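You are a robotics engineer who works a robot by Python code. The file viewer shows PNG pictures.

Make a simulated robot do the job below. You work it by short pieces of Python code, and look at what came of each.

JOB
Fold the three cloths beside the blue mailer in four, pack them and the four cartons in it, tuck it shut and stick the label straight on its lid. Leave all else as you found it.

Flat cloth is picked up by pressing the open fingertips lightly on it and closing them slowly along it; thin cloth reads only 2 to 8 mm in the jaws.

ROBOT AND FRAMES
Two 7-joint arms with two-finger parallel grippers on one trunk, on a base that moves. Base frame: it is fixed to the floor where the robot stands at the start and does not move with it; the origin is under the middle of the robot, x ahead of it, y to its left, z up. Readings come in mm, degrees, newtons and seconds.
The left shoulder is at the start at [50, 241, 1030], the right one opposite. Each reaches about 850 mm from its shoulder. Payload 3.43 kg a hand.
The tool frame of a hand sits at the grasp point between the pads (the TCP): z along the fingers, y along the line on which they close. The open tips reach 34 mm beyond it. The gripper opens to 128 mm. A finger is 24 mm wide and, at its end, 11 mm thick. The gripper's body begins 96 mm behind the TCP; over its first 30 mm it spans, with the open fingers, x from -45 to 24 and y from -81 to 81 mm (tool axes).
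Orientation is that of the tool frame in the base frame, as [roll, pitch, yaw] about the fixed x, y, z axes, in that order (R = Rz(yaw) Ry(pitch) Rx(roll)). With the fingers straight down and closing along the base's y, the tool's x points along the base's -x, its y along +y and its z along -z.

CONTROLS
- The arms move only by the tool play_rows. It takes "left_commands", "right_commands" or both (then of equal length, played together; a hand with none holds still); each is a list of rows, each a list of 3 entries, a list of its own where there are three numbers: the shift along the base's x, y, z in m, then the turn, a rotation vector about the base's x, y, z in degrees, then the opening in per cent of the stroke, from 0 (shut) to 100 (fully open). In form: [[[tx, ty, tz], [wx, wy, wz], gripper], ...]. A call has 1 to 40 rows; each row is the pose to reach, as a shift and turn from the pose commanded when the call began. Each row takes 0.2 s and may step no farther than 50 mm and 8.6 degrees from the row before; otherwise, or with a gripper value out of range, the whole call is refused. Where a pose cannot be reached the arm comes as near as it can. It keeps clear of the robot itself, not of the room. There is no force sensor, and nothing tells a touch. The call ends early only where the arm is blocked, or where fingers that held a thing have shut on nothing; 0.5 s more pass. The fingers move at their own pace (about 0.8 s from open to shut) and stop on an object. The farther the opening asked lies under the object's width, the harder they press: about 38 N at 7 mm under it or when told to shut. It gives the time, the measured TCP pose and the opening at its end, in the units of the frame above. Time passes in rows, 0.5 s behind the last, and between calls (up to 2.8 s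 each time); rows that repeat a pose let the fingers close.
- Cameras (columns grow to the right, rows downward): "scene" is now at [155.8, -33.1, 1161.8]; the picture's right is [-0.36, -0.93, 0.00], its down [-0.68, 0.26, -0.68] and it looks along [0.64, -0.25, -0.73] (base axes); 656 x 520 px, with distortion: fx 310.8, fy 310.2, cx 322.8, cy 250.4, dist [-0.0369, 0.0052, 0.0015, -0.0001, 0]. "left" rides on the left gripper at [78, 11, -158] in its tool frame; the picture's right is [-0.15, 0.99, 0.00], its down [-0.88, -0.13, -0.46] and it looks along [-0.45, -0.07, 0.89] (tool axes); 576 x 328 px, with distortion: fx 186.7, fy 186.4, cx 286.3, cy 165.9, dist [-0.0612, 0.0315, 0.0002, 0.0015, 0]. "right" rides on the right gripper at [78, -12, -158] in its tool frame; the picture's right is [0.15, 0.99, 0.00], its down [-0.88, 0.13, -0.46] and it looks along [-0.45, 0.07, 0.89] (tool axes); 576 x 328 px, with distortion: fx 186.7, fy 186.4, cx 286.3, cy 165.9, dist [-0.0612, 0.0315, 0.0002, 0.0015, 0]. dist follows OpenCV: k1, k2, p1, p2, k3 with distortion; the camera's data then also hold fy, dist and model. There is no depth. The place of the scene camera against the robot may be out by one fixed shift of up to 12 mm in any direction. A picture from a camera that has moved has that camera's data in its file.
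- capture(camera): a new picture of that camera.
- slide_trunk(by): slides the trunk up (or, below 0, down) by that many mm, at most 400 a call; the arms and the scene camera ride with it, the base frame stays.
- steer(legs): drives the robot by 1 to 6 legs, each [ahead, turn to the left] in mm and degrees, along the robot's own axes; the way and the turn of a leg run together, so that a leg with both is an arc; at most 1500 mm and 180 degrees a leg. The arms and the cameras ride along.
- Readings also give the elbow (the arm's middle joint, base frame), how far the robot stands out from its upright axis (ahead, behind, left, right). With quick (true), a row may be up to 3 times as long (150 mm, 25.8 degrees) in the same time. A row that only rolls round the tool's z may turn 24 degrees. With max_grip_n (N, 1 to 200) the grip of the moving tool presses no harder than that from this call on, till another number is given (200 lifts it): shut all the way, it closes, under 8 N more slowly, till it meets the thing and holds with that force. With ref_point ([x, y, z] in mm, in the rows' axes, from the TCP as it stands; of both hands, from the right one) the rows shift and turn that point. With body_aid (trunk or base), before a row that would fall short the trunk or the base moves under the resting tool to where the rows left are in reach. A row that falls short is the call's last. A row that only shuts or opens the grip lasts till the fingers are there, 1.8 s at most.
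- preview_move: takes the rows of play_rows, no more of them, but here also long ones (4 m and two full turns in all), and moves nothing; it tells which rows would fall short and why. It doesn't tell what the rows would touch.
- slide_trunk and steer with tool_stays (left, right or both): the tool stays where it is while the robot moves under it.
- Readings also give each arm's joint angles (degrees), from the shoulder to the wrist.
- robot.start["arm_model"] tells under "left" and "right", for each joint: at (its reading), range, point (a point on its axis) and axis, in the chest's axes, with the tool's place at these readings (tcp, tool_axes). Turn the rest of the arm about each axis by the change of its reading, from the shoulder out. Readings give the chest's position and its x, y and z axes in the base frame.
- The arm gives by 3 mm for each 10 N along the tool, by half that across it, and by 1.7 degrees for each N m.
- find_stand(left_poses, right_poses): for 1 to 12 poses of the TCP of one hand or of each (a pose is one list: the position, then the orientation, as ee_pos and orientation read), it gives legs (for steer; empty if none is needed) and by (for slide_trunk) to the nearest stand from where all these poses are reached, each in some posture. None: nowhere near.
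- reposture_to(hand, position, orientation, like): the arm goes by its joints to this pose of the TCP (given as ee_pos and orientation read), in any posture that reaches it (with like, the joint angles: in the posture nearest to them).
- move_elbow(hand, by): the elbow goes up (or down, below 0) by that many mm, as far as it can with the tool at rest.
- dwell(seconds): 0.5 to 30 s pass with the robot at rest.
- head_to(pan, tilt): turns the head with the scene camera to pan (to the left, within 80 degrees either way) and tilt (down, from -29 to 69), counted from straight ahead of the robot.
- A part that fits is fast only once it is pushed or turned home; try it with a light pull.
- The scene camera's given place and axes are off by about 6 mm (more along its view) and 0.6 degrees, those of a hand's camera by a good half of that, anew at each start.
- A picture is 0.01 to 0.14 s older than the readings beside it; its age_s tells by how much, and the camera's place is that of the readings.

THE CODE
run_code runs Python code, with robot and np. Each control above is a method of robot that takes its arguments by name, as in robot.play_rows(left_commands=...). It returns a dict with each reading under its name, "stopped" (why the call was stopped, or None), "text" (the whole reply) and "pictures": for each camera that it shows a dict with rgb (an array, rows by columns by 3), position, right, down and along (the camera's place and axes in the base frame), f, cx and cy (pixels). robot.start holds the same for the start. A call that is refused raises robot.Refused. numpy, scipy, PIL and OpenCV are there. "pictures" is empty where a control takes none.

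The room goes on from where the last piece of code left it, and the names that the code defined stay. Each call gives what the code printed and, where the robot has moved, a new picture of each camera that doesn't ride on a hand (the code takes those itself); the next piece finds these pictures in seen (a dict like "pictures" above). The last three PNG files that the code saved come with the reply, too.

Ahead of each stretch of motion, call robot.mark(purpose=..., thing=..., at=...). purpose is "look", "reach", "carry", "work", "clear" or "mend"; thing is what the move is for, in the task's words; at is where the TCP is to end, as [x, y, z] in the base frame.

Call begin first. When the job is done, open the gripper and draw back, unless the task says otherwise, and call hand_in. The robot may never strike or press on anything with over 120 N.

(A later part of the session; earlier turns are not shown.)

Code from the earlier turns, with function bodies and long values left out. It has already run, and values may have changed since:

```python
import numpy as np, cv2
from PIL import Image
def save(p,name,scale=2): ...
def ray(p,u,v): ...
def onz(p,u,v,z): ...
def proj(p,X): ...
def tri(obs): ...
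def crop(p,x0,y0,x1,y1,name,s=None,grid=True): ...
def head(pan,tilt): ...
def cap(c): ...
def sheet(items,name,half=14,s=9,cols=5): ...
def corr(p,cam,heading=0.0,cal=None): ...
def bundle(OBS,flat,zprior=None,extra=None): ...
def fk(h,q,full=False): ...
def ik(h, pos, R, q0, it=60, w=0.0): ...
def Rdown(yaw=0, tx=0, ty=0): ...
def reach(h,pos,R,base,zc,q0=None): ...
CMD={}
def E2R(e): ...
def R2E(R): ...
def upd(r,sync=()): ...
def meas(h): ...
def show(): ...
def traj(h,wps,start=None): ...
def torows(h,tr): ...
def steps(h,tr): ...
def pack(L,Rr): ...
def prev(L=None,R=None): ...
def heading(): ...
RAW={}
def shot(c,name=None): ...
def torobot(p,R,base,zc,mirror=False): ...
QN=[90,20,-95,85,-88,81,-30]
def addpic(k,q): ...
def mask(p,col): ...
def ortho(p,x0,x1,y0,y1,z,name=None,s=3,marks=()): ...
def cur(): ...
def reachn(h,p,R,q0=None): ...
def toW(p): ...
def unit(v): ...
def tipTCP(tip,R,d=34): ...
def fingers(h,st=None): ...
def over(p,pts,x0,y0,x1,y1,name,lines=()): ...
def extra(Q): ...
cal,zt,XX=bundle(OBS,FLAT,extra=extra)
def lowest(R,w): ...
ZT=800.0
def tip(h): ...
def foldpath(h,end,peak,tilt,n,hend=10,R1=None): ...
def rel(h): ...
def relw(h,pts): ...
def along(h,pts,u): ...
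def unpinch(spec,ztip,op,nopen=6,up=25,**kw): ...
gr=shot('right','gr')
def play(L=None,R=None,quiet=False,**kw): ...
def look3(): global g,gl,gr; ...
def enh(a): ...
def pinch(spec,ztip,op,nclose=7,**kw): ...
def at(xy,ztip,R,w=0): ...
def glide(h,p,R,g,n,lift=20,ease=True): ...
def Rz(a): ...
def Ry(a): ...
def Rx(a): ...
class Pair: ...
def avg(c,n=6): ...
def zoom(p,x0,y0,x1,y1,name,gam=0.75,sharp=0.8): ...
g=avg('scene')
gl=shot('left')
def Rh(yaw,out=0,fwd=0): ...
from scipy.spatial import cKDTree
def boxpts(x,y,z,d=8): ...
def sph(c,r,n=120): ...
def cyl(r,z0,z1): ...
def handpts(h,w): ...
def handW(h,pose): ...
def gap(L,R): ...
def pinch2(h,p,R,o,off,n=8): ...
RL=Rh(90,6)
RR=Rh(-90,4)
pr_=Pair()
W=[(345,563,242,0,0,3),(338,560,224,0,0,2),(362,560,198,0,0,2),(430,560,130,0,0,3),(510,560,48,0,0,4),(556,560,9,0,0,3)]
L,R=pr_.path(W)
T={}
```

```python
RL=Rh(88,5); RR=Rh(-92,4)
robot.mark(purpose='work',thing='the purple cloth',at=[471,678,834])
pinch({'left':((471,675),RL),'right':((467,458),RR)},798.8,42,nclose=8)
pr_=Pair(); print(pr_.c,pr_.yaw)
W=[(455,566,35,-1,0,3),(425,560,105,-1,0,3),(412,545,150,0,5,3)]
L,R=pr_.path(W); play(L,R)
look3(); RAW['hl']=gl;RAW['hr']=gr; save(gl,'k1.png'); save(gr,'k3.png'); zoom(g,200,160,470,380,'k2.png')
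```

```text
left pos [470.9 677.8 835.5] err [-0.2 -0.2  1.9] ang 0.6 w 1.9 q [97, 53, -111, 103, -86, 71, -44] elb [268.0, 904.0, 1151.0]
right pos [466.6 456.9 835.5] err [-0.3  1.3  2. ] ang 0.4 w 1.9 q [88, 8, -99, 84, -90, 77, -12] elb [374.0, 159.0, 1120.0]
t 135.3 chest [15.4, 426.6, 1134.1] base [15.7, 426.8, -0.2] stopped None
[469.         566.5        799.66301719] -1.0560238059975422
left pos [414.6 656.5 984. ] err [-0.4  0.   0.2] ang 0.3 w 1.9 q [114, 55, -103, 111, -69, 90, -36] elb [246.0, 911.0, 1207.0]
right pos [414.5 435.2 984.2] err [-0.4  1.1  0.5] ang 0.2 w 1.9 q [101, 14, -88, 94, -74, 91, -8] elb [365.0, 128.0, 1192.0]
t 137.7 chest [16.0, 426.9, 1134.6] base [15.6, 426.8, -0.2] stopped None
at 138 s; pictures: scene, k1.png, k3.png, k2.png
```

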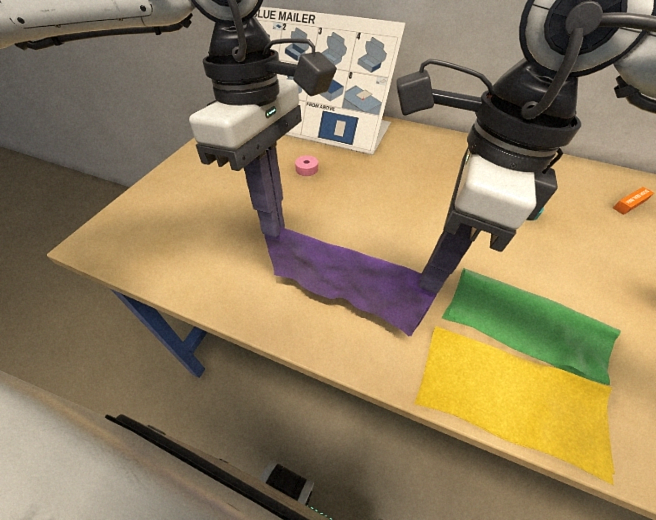

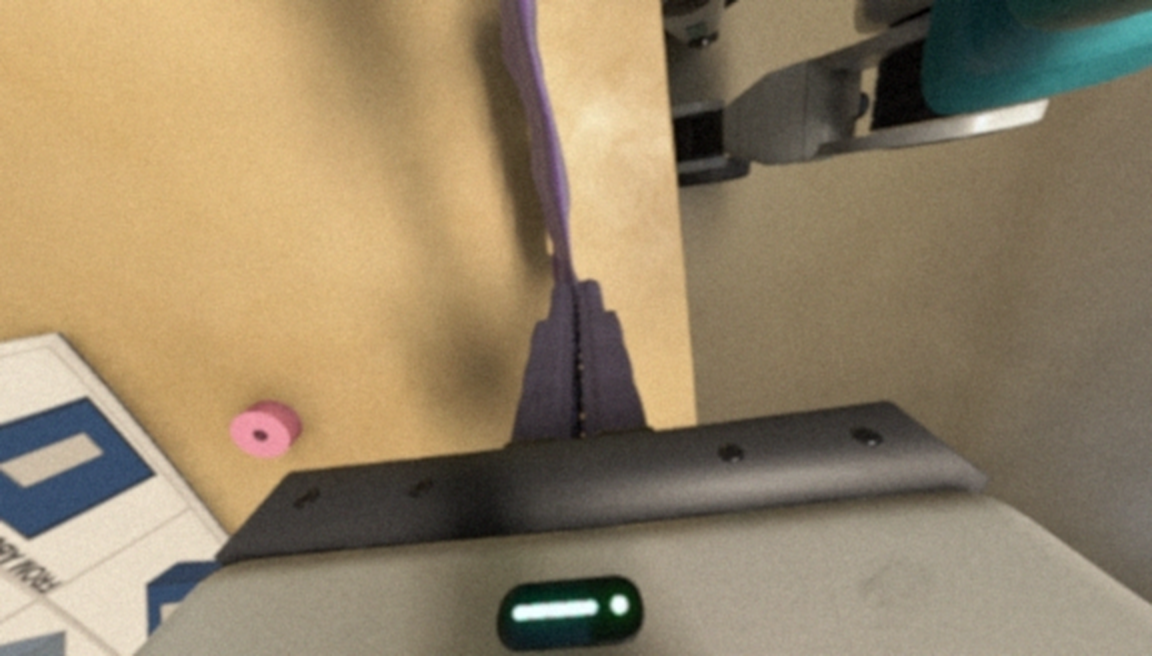

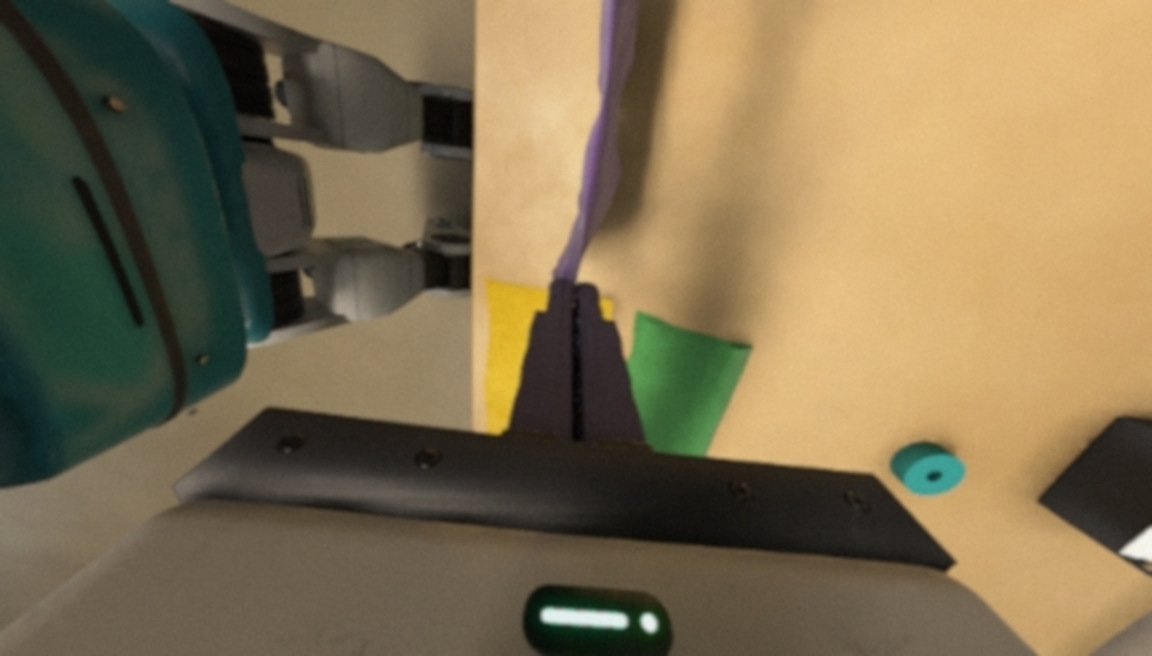

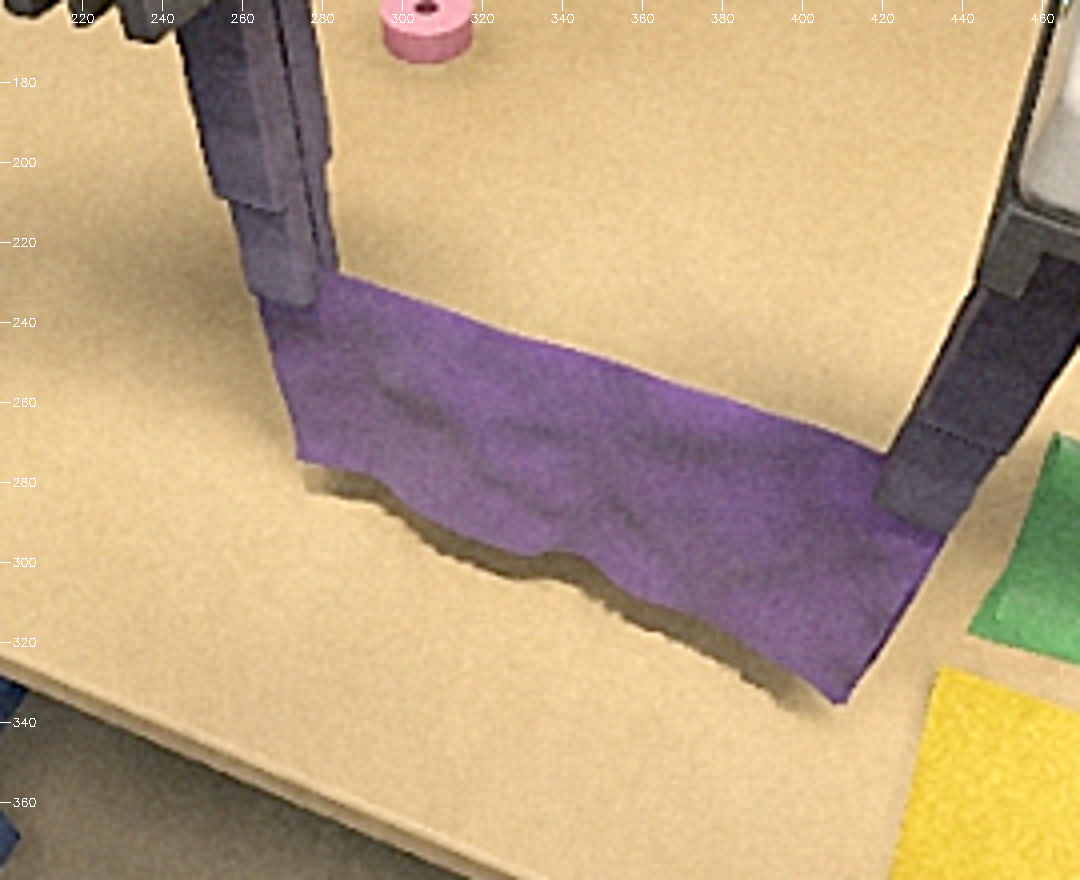

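```python
pr_=Pair(5)
W=[(372,540,135,0,10,3),(372,538,118,0,12,1),(398,538,97,0,15,2),(428,538,66,0,19,3),(468,538,26,0,24,3),(490,538,10,0,27,3)]
L,R=pr_.path(W)
robot.mark(purpose='work',thing='the purple cloth',at=L[-1][0].round().tolist())
play(L,R,quiet=True)
robot.mark(purpose='clear',thing='the purple cloth',at=(CMD['left'][0]+[0,0,60]).round().tolist())
def relw2(h,pts):
    p,R0=CMD[h]; return traj(h,[(p+np.array(d[0],float),Ry(d[3])@R0,d[1],d[2]) for d in pts])
pts=[((4,0,5),18,2,0),((7,0,8),20,1,0),((8,0,40),28,2,-6),((-15,0,85),36,2,-18)]
play(relw2('left',pts),relw2('right',pts))
r=robot.head_to(pan=-8,tilt=55); upd(r)
look3()
Image.fromarray(np.hstack([enh(ortho(gl,350,550,530,700,802,s=3)),enh(ortho(gr,350,550,380,550,802,s=3))])).save('k1.png'); ortho(g,290,640,80,700,802,'k2.png',s=2)
```

```text
left pos [490.6 649.3 925. ] err [ 0.1 -0.2 -0.2] ang 0.3 w 35.7 q [105, 43, -107, 90, -69, 86, -47] elb [301.0, 865.0, 1190.0]
right pos [490.9 427.8 924.4] err [ 0.6  0.7 -0.7] ang 0.3 w 36.1 q [95, 9, -93, 72, -75, 90, -26] elb [373.0, 154.0, 1158.0]
t 143.1 chest [16.4, 426.8, 1134.1] base [15.6, 426.8, -0.2] stopped None
at 144 s; pictures: scene, k1.png, k2.png
```

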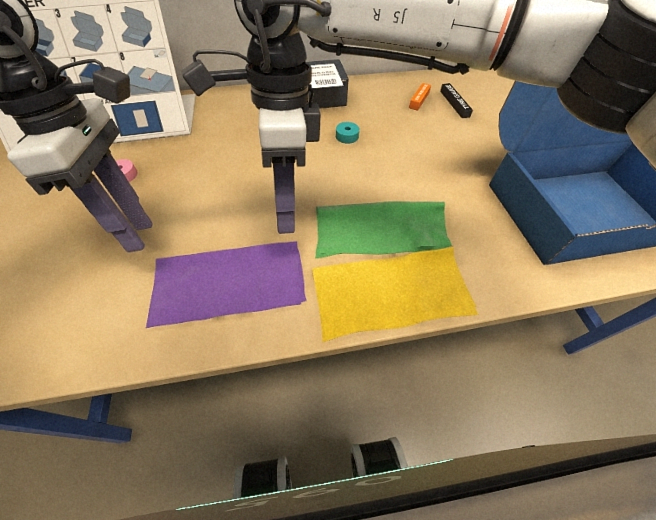

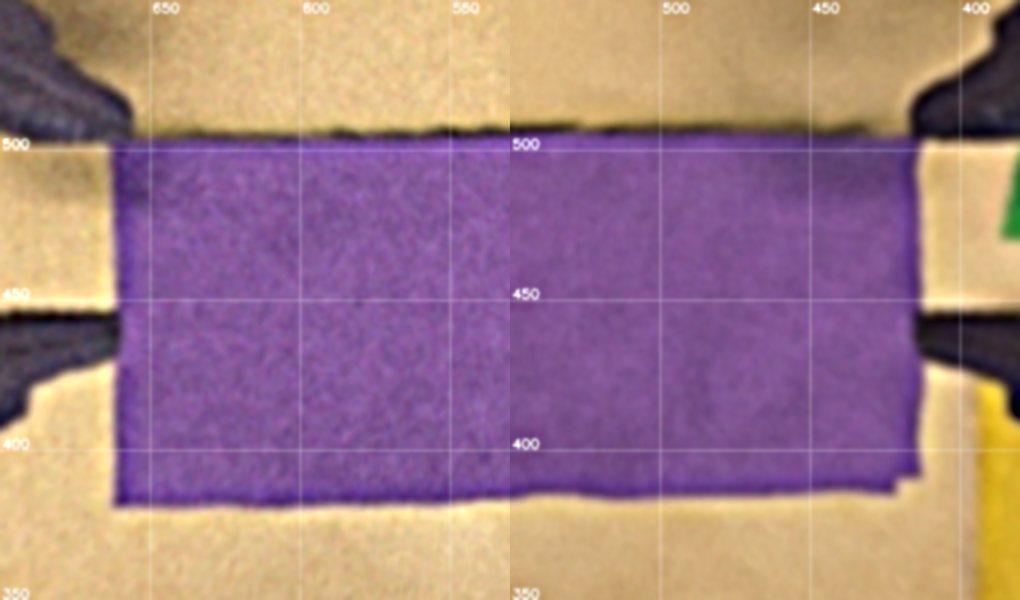

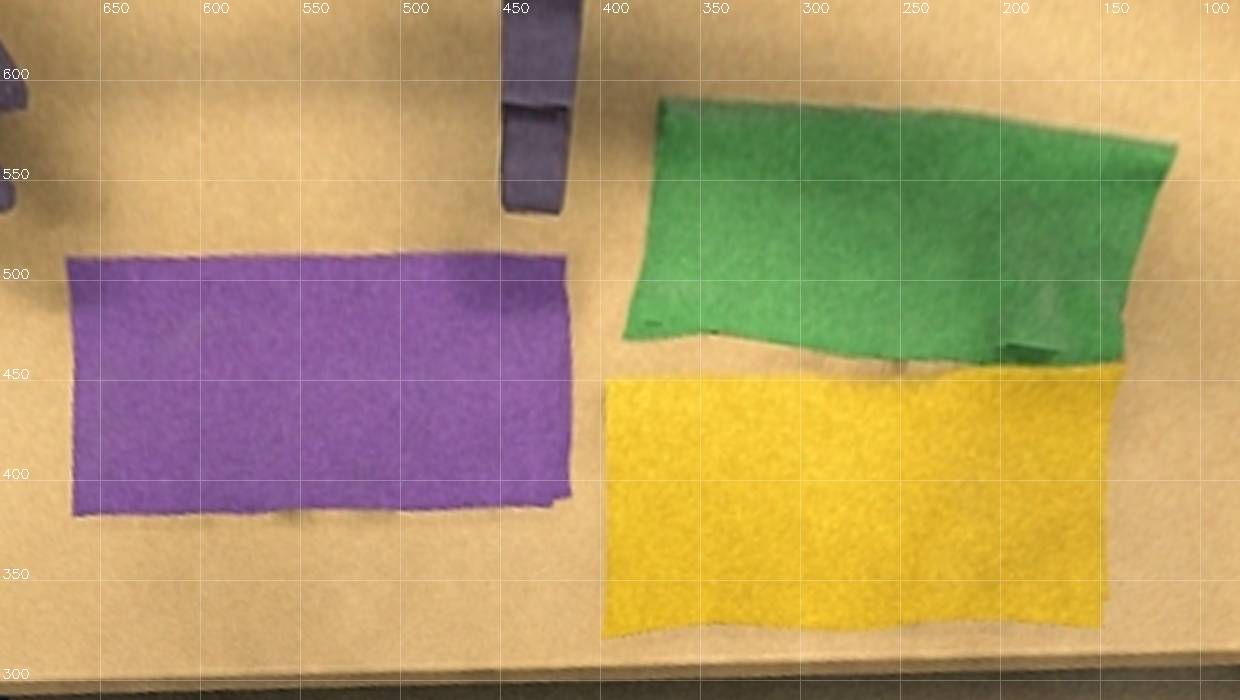

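```python
hr=RAW['hr'];hl=RAW['hl']
print(hr['position'],hl['position'])
print('left hip teal corner',tri([(hl,464,52),(hr,92,3)]))
for nm,p,uv in(('chest sil',hr,(108,105)),('chest sil2',hr,(122,178)),('belt',hr,(124,110)),('belt2',hr,(135,165)),('pelvis',hr,(157,105)),('hl belt',hl,(462,40)),('hl thigh',hl,(425,75))):
    print(nm,[ (onz(p,*uv,z)-[16,427,0]).round(0).tolist() for z in(1000,900,850,800,750,700,600)])
print('knee',tri([(hl,361,70),(hr,211,58)]),'thigh top',tri([(hl,432,50),(hr,141,47)]))
save(gr,'k1.png')
```

```text
[ 418.72995612  503.41585721 1145.96307267] [ 418.90102366  592.99742311 1148.84236509]
left hip teal corner (array([ 74.7, 579.2, 801.4]), [0.0, 0.0])
chest sil [[247.0, 43.0, 1000.0], [140.0, 20.0, 900.0], [87.0, 9.0, 850.0], [33.0, -3.0, 800.0], [-20.0, -14.0, 750.0], [-73.0, -25.0, 700.0], [-180.0, -48.0, 600.0]]
chest sil2 [[242.0, -27.0, 1000.0], [132.0, -97.0, 900.0], [77.0, -132.0, 850.0], [22.0, -168.0, 800.0], [-33.0, -203.0, 750.0], [-88.0, -238.0, 700.0], [-199.0, -309.0, 600.0]]
belt [[260.0, 41.0, 1000.0], [162.0, 16.0, 900.0], [113.0, 4.0, 850.0], [64.0, -8.0, 800.0], [15.0, -20.0, 750.0], [-34.0, -32.0, 700.0], [-131.0, -57.0, 600.0]]
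belt2 [[259.0, -10.0, 1000.0], [160.0, -69.0, 900.0], [111.0, -98.0, 850.0], [62.0, -128.0, 800.0], [13.0, -157.0, 750.0], [-37.0, -187.0, 700.0], [-135.0, -246.0, 600.0]]
pelvis [[290.0, 49.0, 1000.0], [212.0, 30.0, 900.0], [174.0, 20.0, 850.0], [135.0, 11.0, 800.0], [96.0, 1.0, 750.0], [58.0, -8.0, 700.0], [-20.0, -27.0, 600.0]]
hl belt [[259.0, 152.0, 1000.0], [162.0, 143.0, 900.0], [113.0, 138.0, 850.0], [65.0, 133.0, 800.0], [17.0, 128.0, 750.0], [-32.0, 124.0, 700.0], [-129.0, 114.0, 600.0]]
hl thigh [[284.0, 171.0, 1000.0], [203.0, 174.0, 900.0], [163.0, 176.0, 850.0], [123.0, 178.0, 800.0], [83.0, 179.0, 750.0], [43.0, 181.0, 700.0], [-37.0, 185.0, 600.0]]
knee (array([ 61.3, 561. , 369. ]), [1.5, 1.5]) thigh top (array([-42.3, 549.8, 584.6]), [3.2, 3.2])
at 144 s; pictures: k1.png
```

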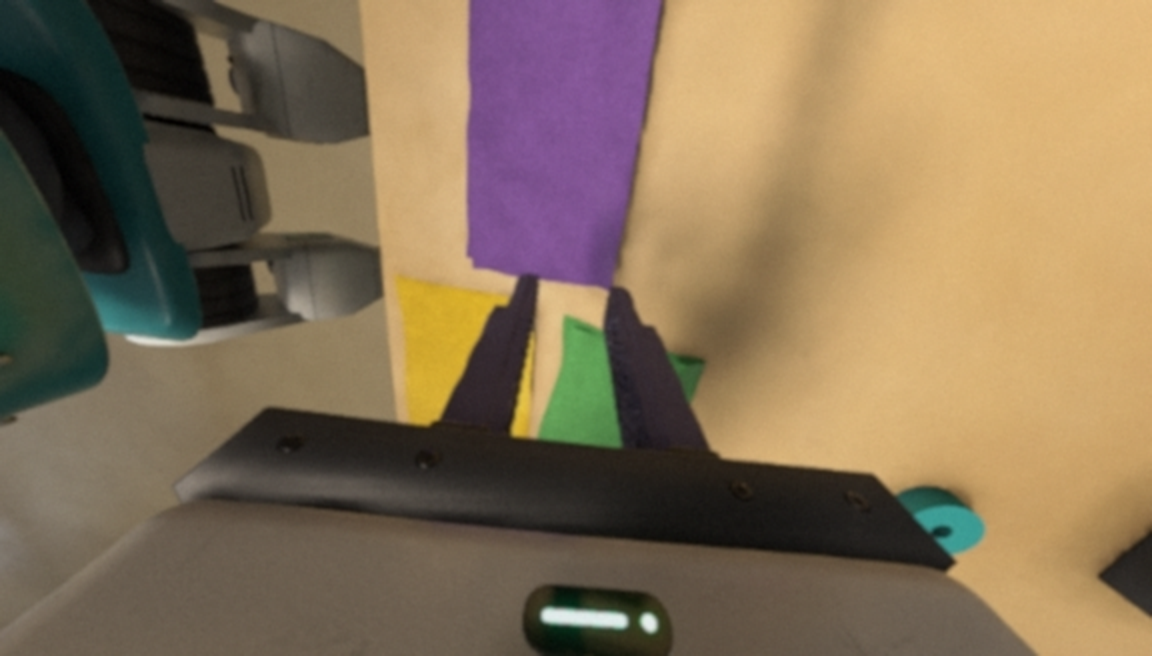

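```python
def pairpose(c,yaw,tilt,d,th,g_=0,thr=None):
    F=Rz(yaw)@Ry(tilt);out=[]
    for s,t in((1,th),(-1,th if thr is None else thr)):
        R=F@Rh(90*s,t); out.append((tipTCP(np.array(c,float)+F@[0,s*d/2,0],R),R,g_))
    return out
for th in(17,19,21,23):
    a,b=pairpose((400,0,800),0,0,94,th,50); print(th,gap([a],[b]))
# mailer model
BO=np.array([400.7,-157.4,800.]); BY=1.35
def B2W(p): return np.array(p,float)@Rz(BY).T+BO
def W2B(p): return (np.array(p,float)-BO)@Rz(BY)
for n in('bFLbot','bFRbot','bFLtop','bFRtop','inBR','bBLtop','bBRtop','lidTL','lidTR','wingRtop','wingRlow','wingLtop','wingLlow','flapTR'): print(n,W2B(XX[n]).round(1))
def boxcloud(lid=True):
    P_=[boxpts((0,3),(-149,149),(0,85),6),boxpts((0,204),(137,149),(0,86),6),boxpts((0,204),(-149,-137),(0,86),6),boxpts((200,204),(-149,149),(0,86),6)]
    if lid: P_+=[boxpts((200,205),(-138,138),(86,362),8),boxpts((196,203),(138,212),(95,285),8),boxpts((196,203),(-212,-138),(95,285),8)]
    return B2W(np.vstack(P_))
BOXT=cKDTree(boxcloud())
def armclear(h,q,base,zc,tree):
    _,_,pts,_=fk(h,q,True); W_=pts@Rz(base[2]).T+[base[0],base[1],zc]
    up=np.linspace(W_[1],W_[3],10);fo=np.linspace(W_[3],W_[5],14)
    return round(min(tree.query(up)[0].min()-65,(tree.query(fo)[0]-np.linspace(65,45,14)).min()))
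def test(name,poses,base,zc):
    s=f'{name:10s}'
    for h,po in zip(('left','right'),poses):
        if po is None: continue
        q,e_,a_=reach(h,po[0],po[1],base,zc,QN)
        hp=(handW(h,po)-[base[0],base[1],0])@Rz(base[2])
        m=(np.abs(hp[:,1])<190)&(hp[:,2]>zc-260)
        s+=f' | {h[0]} {q.astype(int).tolist()} e{e_:.0f}/{a_:.0f} arm{armclear(h,q,base,zc,BOXT)} hand{BOXT.query(handW(h,po))[0].min():.0f} ch{hp[m,0].min() if m.any() else 999:.0f}'
    print(s)
for hd in(-35,-50): test(f'yel {hd}',pairpose((387,272,800),-90,0,94,21,50),(16,427,hd),1135)
for base in((70,290,-30),(80,250,-25),(90,280,-20)):
    print(base)
    test('box hi',pairpose((572,-150,935),1,-28,94,21),base,1135)
    test('box lo',pairpose((478,-150,813),1,-25,94,21,20),base,1135)
    test('green',pairpose((520,252,800),-96,0,94,21,50),base,1135)
    for hd in(0,15): test(f'purp {hd}',pairpose((446,540,800),-89,0,94,21,50),(*base[:2],hd),1135)
```

```text
17 [3]
19 [18]
21 [34]
23 [49]
bFLbot [1.000e-01 1.491e+02 2.200e+00]
bFRbot [-1.00e-01 -1.49e+02  2.30e+00]
bFLtop [  1.6 146.6  83.9]
bFRtop [   0.3 -145.2   85. ]
inBR [ 199.1 -137.6    5.3]
bBLtop [201.4 150.1  88. ]
bBRtop [ 203.8 -148.5   85.6]
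lidTL [205.1 139.  286.6]
lidTR [ 204.2 -136.3  286.1]
wingRtop [ 201.9 -208.6  253.9]
wingRlow [ 199.4 -207.8  174.8]
wingLtop [202.4 212.2 253.5]
wingLlow [197.9 213.  177.9]
flapTR [ 200.8 -116.2  362.4]
yel -35    | l [82, 33, -94, 86, -75, 83, -95] e0/0 arm176 hand153 ch396 | r [86, 11, -104, 119, -121, 75, 80] e0/0 arm253 hand223 ch219
yel -50    | l [78, 58, -90, 103, -77, 80, -88] e0/0 arm178 hand153 ch462 | r [85, -3, -102, 108, -118, 71, 67] e0/0 arm284 hand223 ch209
(70, 290, -30)
box hi     | l [99, -3, -99, 68, -110, 70, 12] e0/0 arm103 hand14 ch423 | r [88, 28, -77, 43, -71, 77, -114] e0/0 arm104 hand15 ch651
box lo     | l [87, -8, -104, 75, -122, 68, 30] e0/0 arm114 hand10 ch352 | r [73, 46, -79, 68, -74, 66, -111] e0/0 arm111 hand9 ch999
green      | l [84, 40, -96, 79, -74, 90, -118] e0/0 arm147 hand106 ch483 | r [86, -13, -102, 94, -116, 77, 88] e0/0 arm174 hand195 ch222
purp 0     | l [86, 43, -99, 85, -78, 93, -137] e0/0 arm441 hand406 ch448 | r [74, -22, -96, 72, -123, 94, 105] e115/11 arm173 hand457 ch242
purp 15    | l [86, 16, -101, 63, -77, 96, -148] e0/0 arm435 hand406 ch446 | r [87, -21, -103, 81, -110, 88, 119] e0/0 arm207 hand457 ch233
(80, 250, -25)
box hi     | l [100, -2, -99, 75, -110, 70, 15] e0/0 arm96 hand14 ch390 | r [86, 43, -78, 67, -73, 71, -100] e0/0 arm105 hand15 ch626
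box lo     | l [88, -8, -105, 82, -124, 69, 32] e0/0 arm114 hand10 ch315 | r [71, 57, -80, 86, -76, 60, -100] e0/0 arm111 hand9 ch999
green      | l [84, 39, -96, 81, -74, 90, -120] e0/0 arm146 hand106 ch425 | r [87, -15, -103, 94, -115, 80, 95] e0/0 arm167 hand195 ch206
purp 0     | l [86, 49, -99, 87, -79, 94, -141] e0/0 arm441 hand406 ch999 | r [73, -22, -95, 65, -125, 95, 104] e186/18 arm147 hand457 ch999
purp 15    | l [87, 22, -101, 66, -77, 96, -150] e0/0 arm437 hand406 ch447 | r [80, -22, -98, 70, -116, 92, 113] e57/6 arm177 hand457 ch245
(90, 280, -20)
box hi     | l [98, -16, -97, 59, -109, 68, 7] e0/0 arm98 hand14 ch382 | r [85, 54, -78, 70, -71, 72, -103] e0/0 arm105 hand15 ch999
box lo     | l [84, -20, -102, 68, -123, 68, 24] e0/0 arm114 hand10 ch305 | r [70, 68, -80, 87, -72, 59, -106] e0/0 arm115 hand9 ch999
green      | l [85, 26, -97, 72, -73, 90, -121] e0/0 arm148 hand106 ch427 | r [89, -5, -104, 104, -116, 80, 101] e0/0 arm168 hand195 ch218
purp 0     | l [86, 47, -99, 91, -78, 93, -136] e0/0 arm439 hand406 ch429 | r [73, -22, -96, 72, -125, 96, 107] e137/14 arm152 hand457 ch222
purp 15    | l [87, 21, -101, 71, -77, 95, -145] e0/0 arm435 hand406 ch430 | r [84, -22, -101, 79, -112, 91, 119] e16/2 arm192 hand457 ch216
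at 144 s; pictures: none, as the robot has not moved
```

```python
robot.mark(purpose='reach',thing='the yellow cloth',at=[445,270,860])
r=robot.steer(legs=[[0,-45]]); upd(r,sync=('left','right')); show()
a,b=pairpose((387.5,271,ZT+26),-91,0,95,20,56)
L=glide('left',a[0],a[1],56,8,lift=5); R=glide('right',b[0],b[1],56,8,lift=5)
print(gap(L,R),[round(BOXT.query(handW('right',p))[0].min()) for p in R]); prev(L,R)
```

```text
left pos [504.4 238.1 925. ] err [0. 0. 0.] ang 0.0 w 35.7 q [105, 43, -107, 90, -69, 86, -47] elb [529.0, 524.0, 1190.0]
right pos [344.   84.7 924.9] err [0. 0. 0.] ang 0.0 w 36.1 q [95, 9, -93, 73, -75, 90, -26] elb [64.9, -20.0, 1158.0]
t 147.2 chest [15.9, 426.6, 1134.2] base [15.0, 427.1, -46.4] stopped None
[32, 29, 23, 17, 14, 13, 18, 27] [88, 105, 128, 152, 173, 194, 214, 230]
rows 8 {'left': (np.float64(15.2), np.float64(5.7)), 'right': (np.float64(31.7), np.float64(6.0))}
every row is in reach
at 147 s; pictures: scene
```

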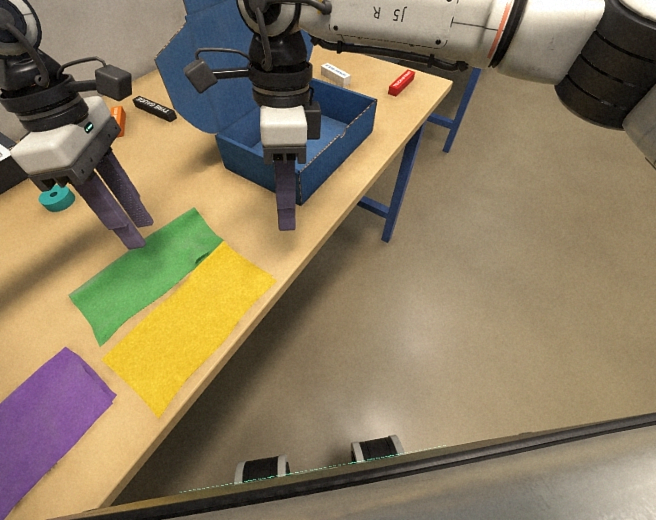

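```python
def via(poses_rows):
    L=traj('left',[(p[0][0],p[0][1],p[0][2],n) for p,n in poses_rows]); R=traj('right',[(p[1][0],p[1][1],p[1][2],n) for p,n in poses_rows]); return L,R
L,R=via([(pairpose((405,225,ZT+65),-69,4,160,14,46),4),((a,b),4)])
print(gap(L,R)); play(L,R); look3()
Image.fromarray(np.vstack([enh(ortho(gl,380,490,120,420,802,s=4)),enh(ortho(gr,290,400,120,420,802,s=4))])).save('k1.png'); save(gl,'k2.png')
```

```text
[34, 38, 42, 46, 43, 39, 33, 27]
left pos [446.3 269.8 858. ] err [-0.3 -0.2  0.1] ang 0.1 w 56.7 q [92, 51, -103, 100, -70, 78, -90] elb [536.0, 563.0, 1138.0]
right pos [328.9 271.9 858.4] err [ 0.5 -0.1  0.5] ang 0.2 w 56.1 q [92, -1, -101, 110, -111, 71, 71] elb [105.0, 16.0, 1140.0]
t 149.5 chest [16.0, 426.8, 1134.2] base [15.0, 427.1, -46.4] stopped None
at 150 s; pictures: scene, k1.png, k2.png
```

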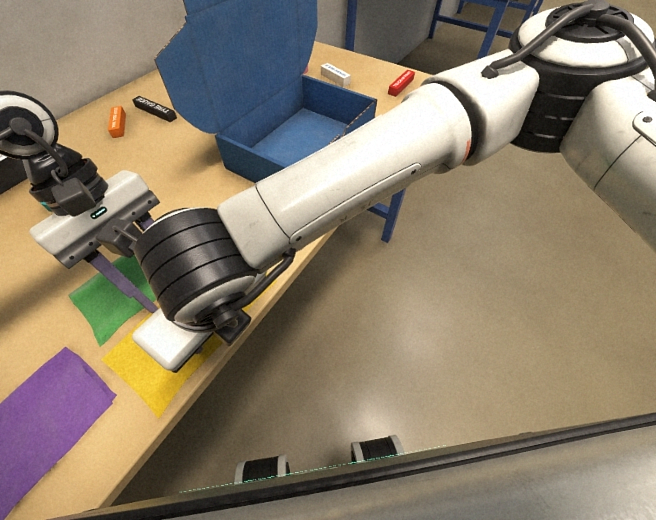

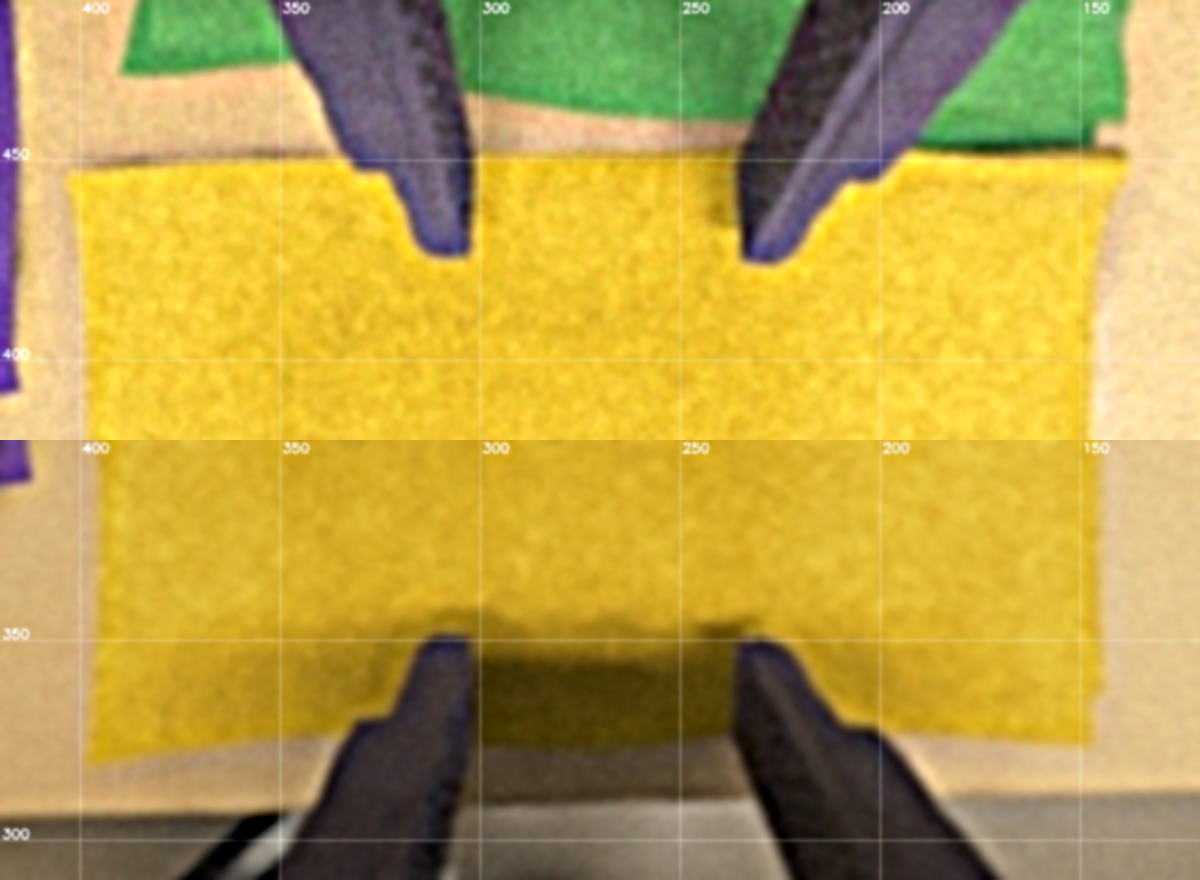

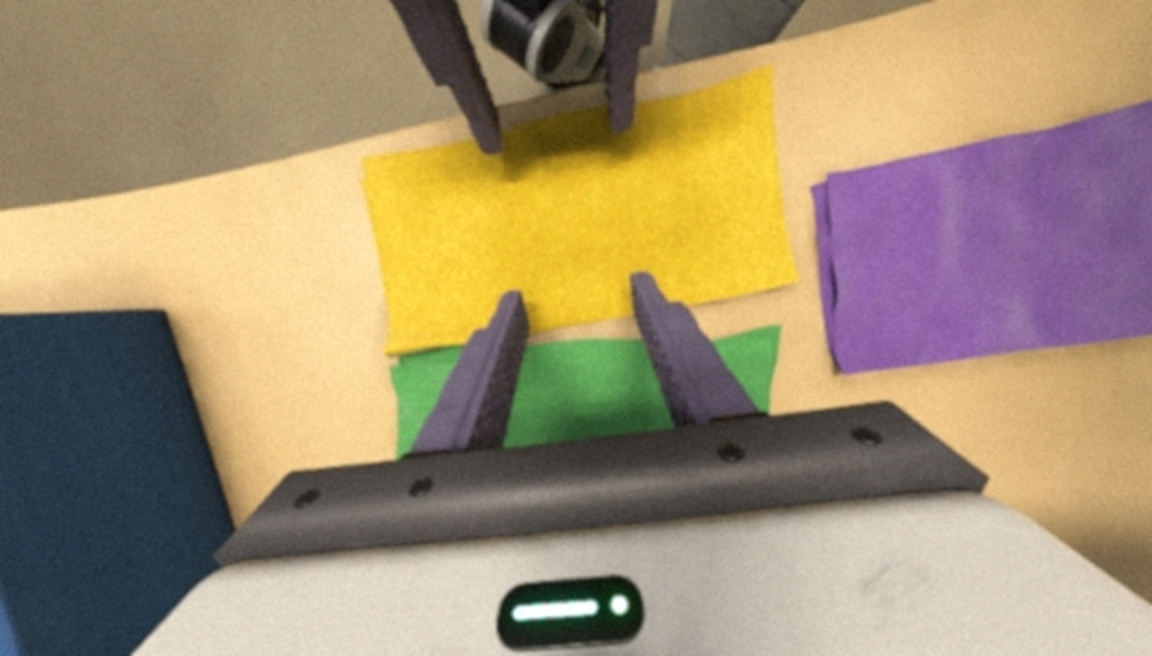

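```python
robot.mark(purpose='work',thing='the yellow cloth',at=[447,270,835])
pinch({'left':((435.5,270.3),a[1]),'right':((340.5,271.7),b[1])},798.8,56,nclose=10)
look3()
Image.fromarray(np.vstack([enh(ortho(gl,380,490,120,420,802,s=4)),enh(ortho(gr,290,400,120,420,802,s=4))])).save('k1.png'); zoom(gl,170,20,420,200,'k2.png'); zoom(gr,160,20,410,200,'k3.png')
```

```text
left pos [447.  269.8 836.7] err [-0.1 -0.3  2.2] ang 0.4 w 2.5 q [91, 51, -105, 100, -71, 75, -91] elb [536.0, 561.0, 1132.0]
right pos [329.4 272.4 837.9] err [0.5 0.5 3.4] ang 0.3 w 7.1 q [90, -1, -104, 110, -114, 69, 71] elb [107.0, 18.0, 1131.0]
t 159.9 chest [15.3, 427.1, 1134.3] base [15.0, 427.1, -46.4] stopped None
at 160 s; pictures: scene, k1.png, k2.png, k3.png
```

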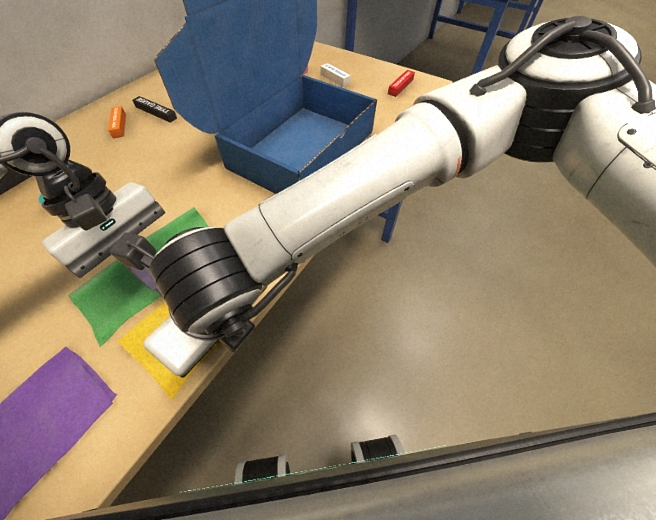

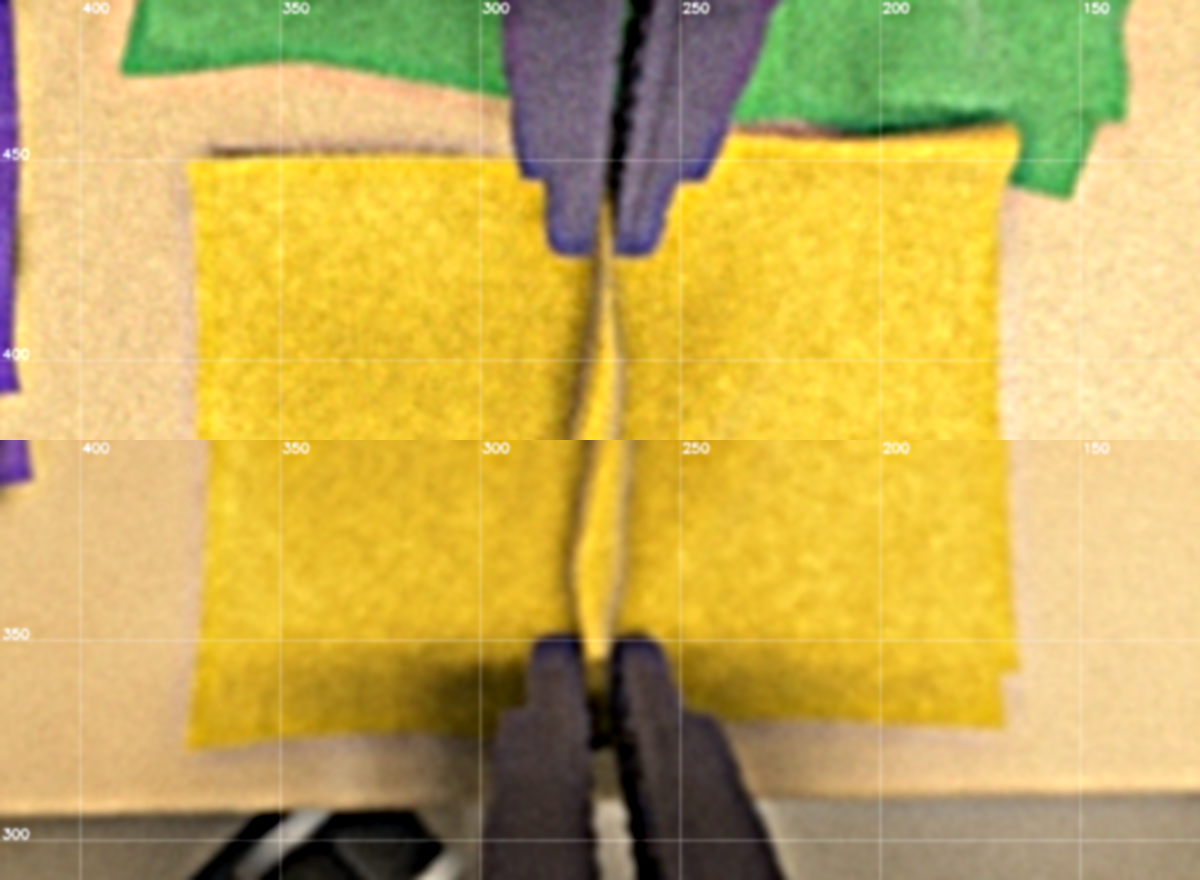

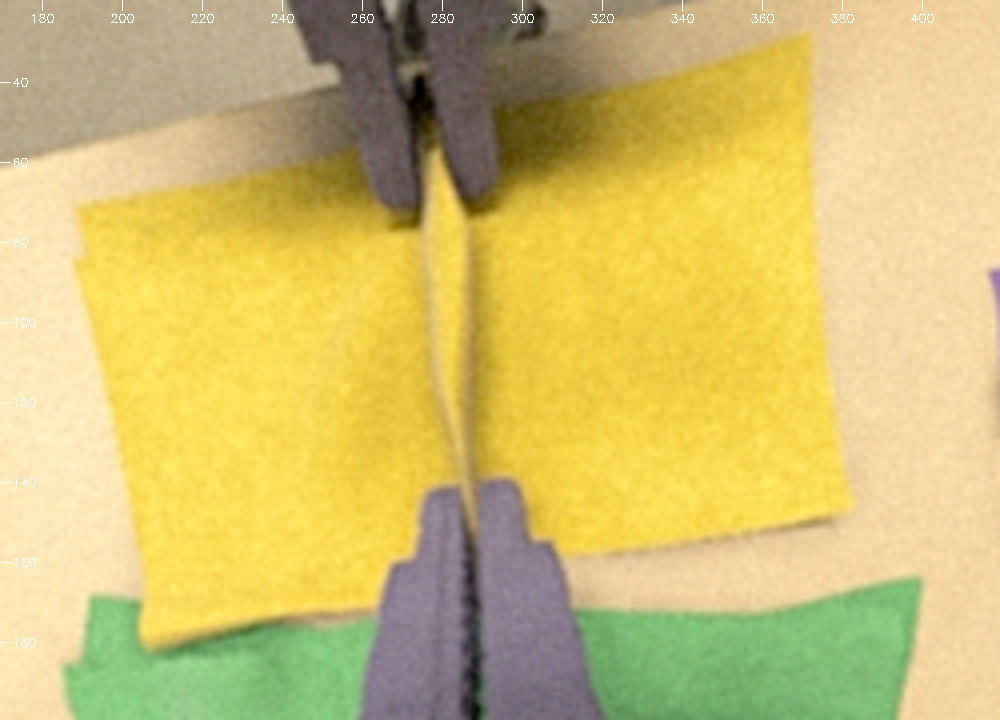

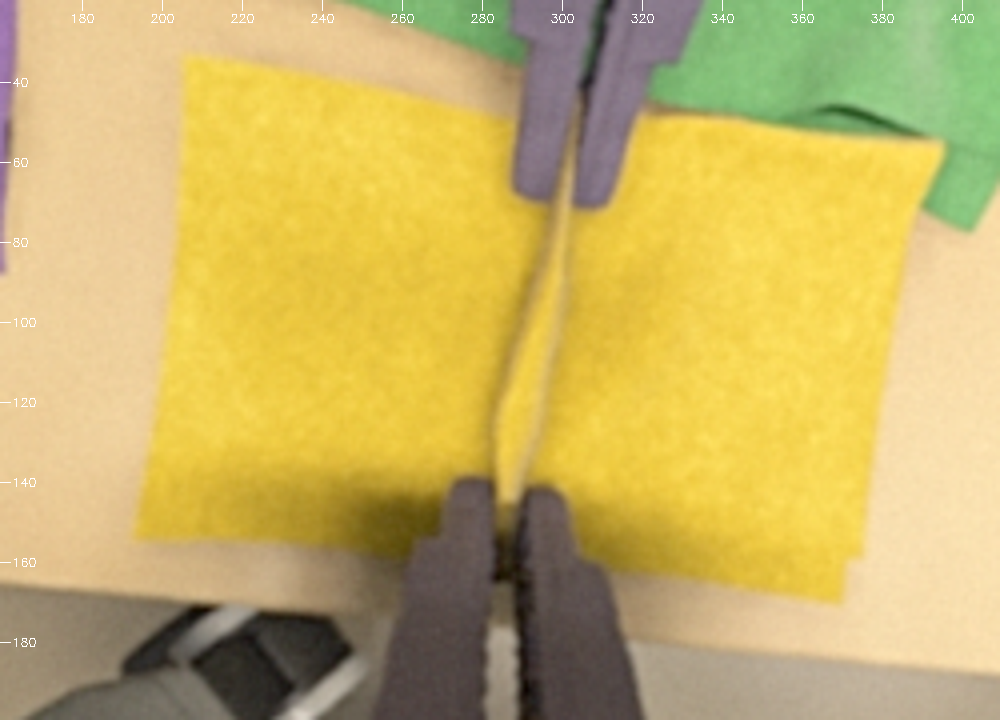

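```python
pr_=Pair(); print(pr_.c,pr_.yaw)
W=[(388,271,30,-91,0,3),(385,268,115,-84,0,4),(380,255,205,-48,0,6)]
L,R=pr_.path(W)
robot.mark(purpose='work',thing='the yellow cloth',at=L[-1][0].round().tolist())
play(L,R); look3(); save(gl,'k1.png'); zoom(g,60,150,400,450,'k2.png')
```

```text
[388.         271.         802.56222158] -90.8442977395374
left pos [ 424.1  294.5 1037.3] err [ 0.1 -0.   0.4] ang 0.3 w 2.5 q [116, 64, -97, 116, -60, 84, -38] elb [517.0, 641.0, 1201.0]
right pos [ 336.2  215.5 1036.9] err [ 0.2  0.  -0. ] ang 0.1 w 2.7 q [100, 12, -78, 100, -78, 82, 2] elb [50.0, -25.0, 1193.0]
t 163.0 chest [16.1, 426.8, 1134.5] base [15.0, 427.1, -46.4] stopped None
at 163 s; pictures: scene, k1.png, k2.png
```

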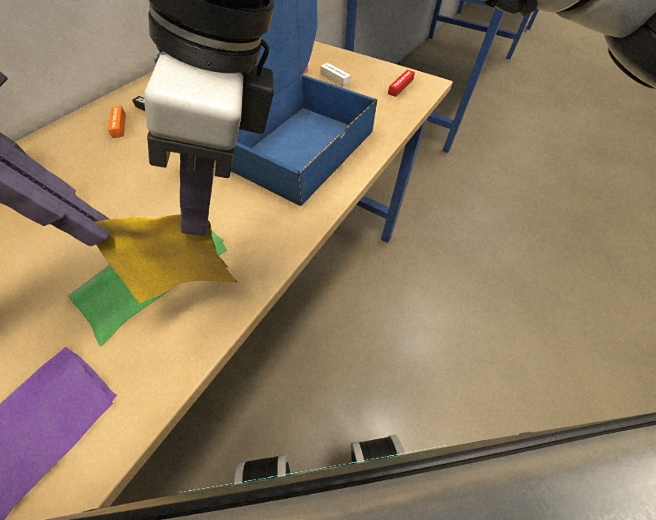

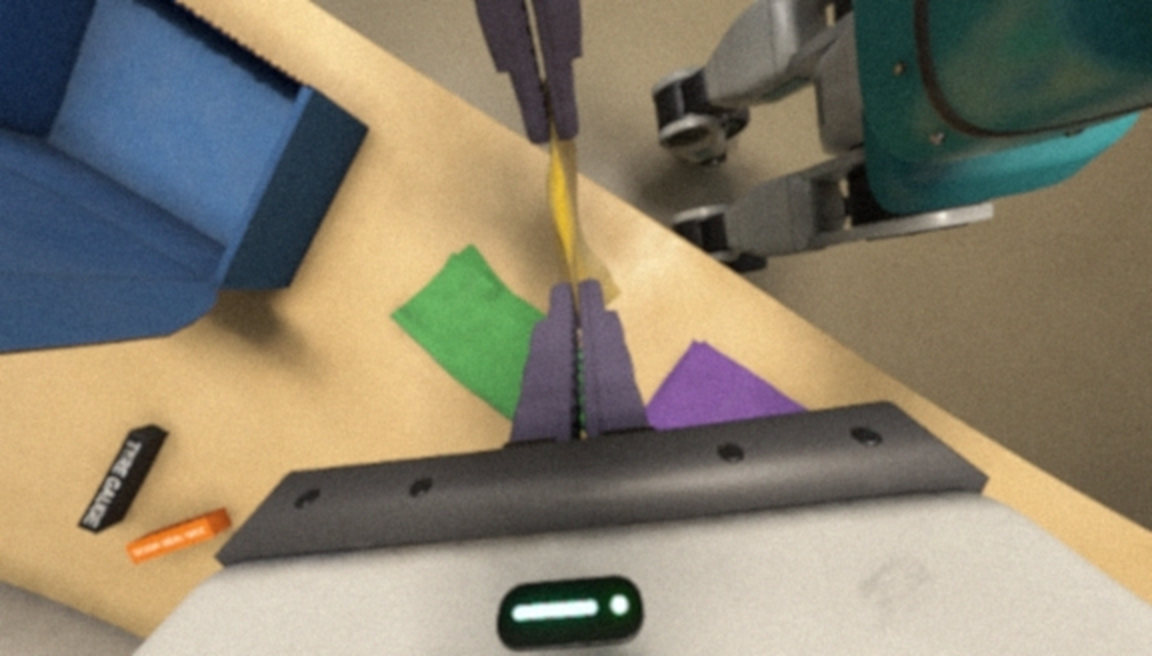

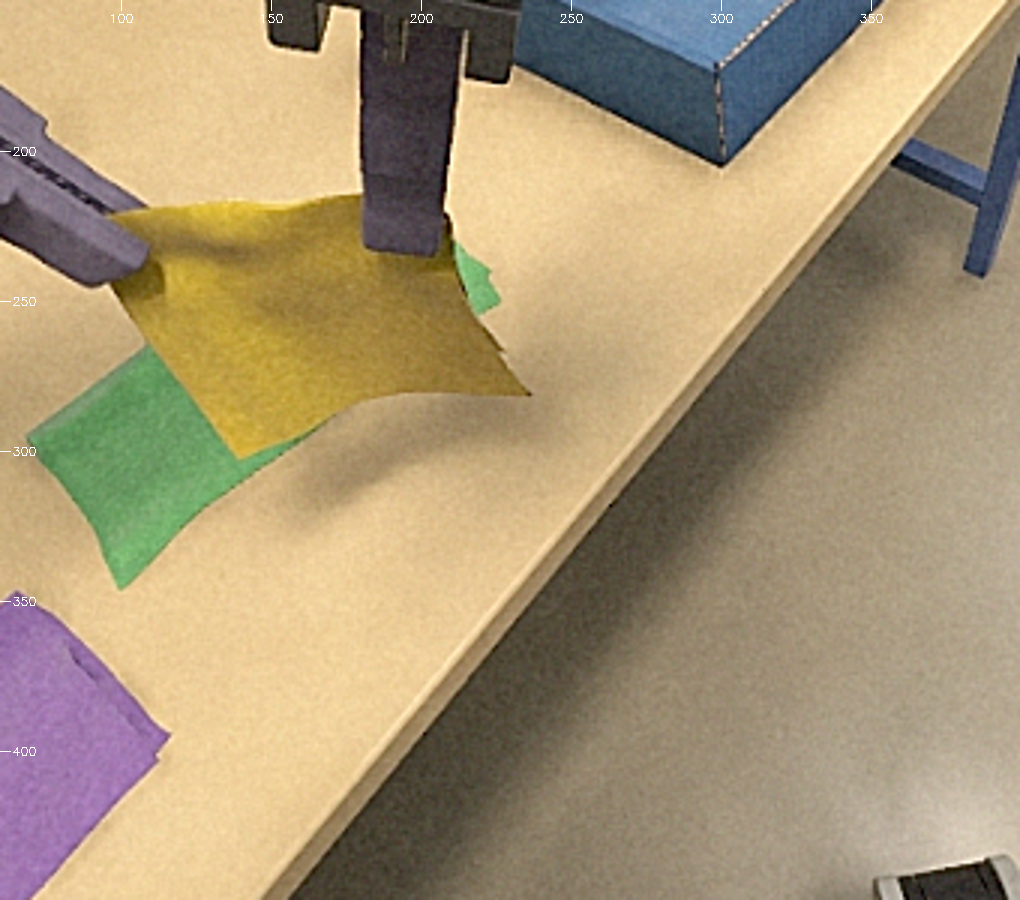

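```python
def goto(x,y,hd,back=False):
    b,_=cur(); d=np.array([x-b[0],y-b[1]]); a=np.degrees(np.arctan2(d[1],d[0]))+(180 if back else 0); n=np.linalg.norm(d)
    wrap=lambda t:(t+180)%360-180
    legs=[[0,round(float(wrap(a-b[2])),1)],[round(float(-n if back else n),1),0],[0,round(float(wrap(hd-a)),1)]]
    legs=[l for l in legs if abs(l[0])>0 or abs(l[1])>1.5]; print(legs)
    r=robot.steer(legs=legs); upd(r,sync=('left','right')); show(); return r
robot.mark(purpose='carry',thing='the yellow cloth',at=[500,290,1037])
goto(72,283,-31)
r=robot.head_to(pan=-12,tilt=45); upd(r)
pr_=Pair(); print(pr_.c,pr_.yaw)
W=[(500,60,208,-10,-14,6),(540,-135,200,1,-26,6),(570,-148,150,1,-29,3),(572,-148,120,1,-30,2),(550,-148,98,1,-30,2),(524,-148,68,1,-29,2),(492,-148,32,1,-27,3),(474,-148,14,1,-25,3)]
L,R=pr_.path(W)
def boxgap(L,R,tree=None): 
    tree=tree or BOXT
    return [[round(tree.query(handW(h,p))[0].min()) for p in t] for h,t in(('left',L),('right',R)) if t]
print(*boxgap(L,R),sep='\n'); prev(L,R)
```

```text
[[0, -22.1], [154.3, 0], [0, 37.8]]
left pos [ 499.9  267.7 1036.5] err [0. 0. 0.] ang 0.0 w 2.5 q [116, 64, -97, 117, -60, 84, -38] elb [495.1, 627.0, 1200.0]
right pos [ 437.1  168.1 1037.1] err [0. 0. 0.] ang 0.0 w 2.7 q [100, 12, -78, 100, -78, 82, 2] elb [227.0, -141.0, 1193.0]
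t 167.4 chest [71.4, 284.3, 1134.5] base [70.6, 286.7, -30.8] stopped None
[ 468.50855392  217.89454005 1004.85045089] -32.15414781485054
[173, 160, 144, 122, 101, 83, 70, 63, 57, 49, 44, 40, 32, 22, 18, 17, 17, 25, 39, 51, 45, 34, 29, 25, 22, 20, 16]
[110, 102, 97, 85, 74, 67, 64, 62, 57, 52, 47, 42, 35, 25, 20, 18, 18, 26, 40, 53, 45, 35, 30, 26, 23, 20, 15]
rows 27 {'left': (np.float64(41.1), np.float64(5.1)), 'right': (np.float64(42.0), np.float64(5.1))}
every row is in reach
at 169 s; pictures: scene
```

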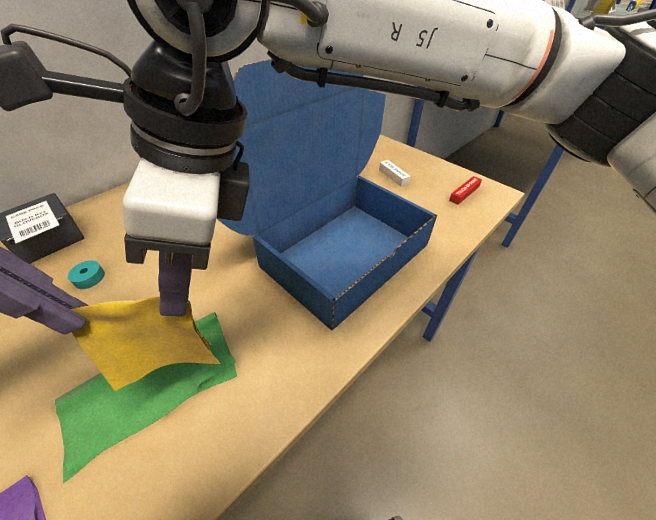

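```python
g=shot('scene'); over(g,[XX[k] for k in('bFLbot','bFRbot','bFLtop','bFRtop','inBR','bBLtop','bBRtop','wingLlow')],200,150,460,340,'k1.png')
robot.mark(purpose='carry',thing='the yellow cloth',at=L[-1][0].round().tolist())
play(L[:17],R[:17]); Lr,Rr_=L[17:],R[17:]
look3(); save(gl,'k2.png'); save(gr,'k3.png')
```

```text
left pos [555.2 -89.  947.1] err [-0.   0.4 -0.3] ang 0.1 w 2.5 q [106, -4, -112, 72, -102, 62, 19] elb [474.0, 280.0, 1214.0]
right pos [ 556.8 -206.6  947.5] err [-0.   0.5 -0.4] ang 0.1 w 2.5 q [82, 29, -69, 50, -79, 75, -110] elb [160.0, -206.0, 1102.0]
t 172.7 chest [71.4, 284.7, 1134.3] base [70.6, 286.7, -30.7] stopped None
at 173 s; pictures: scene, k1.png, k2.png, k3.png
```

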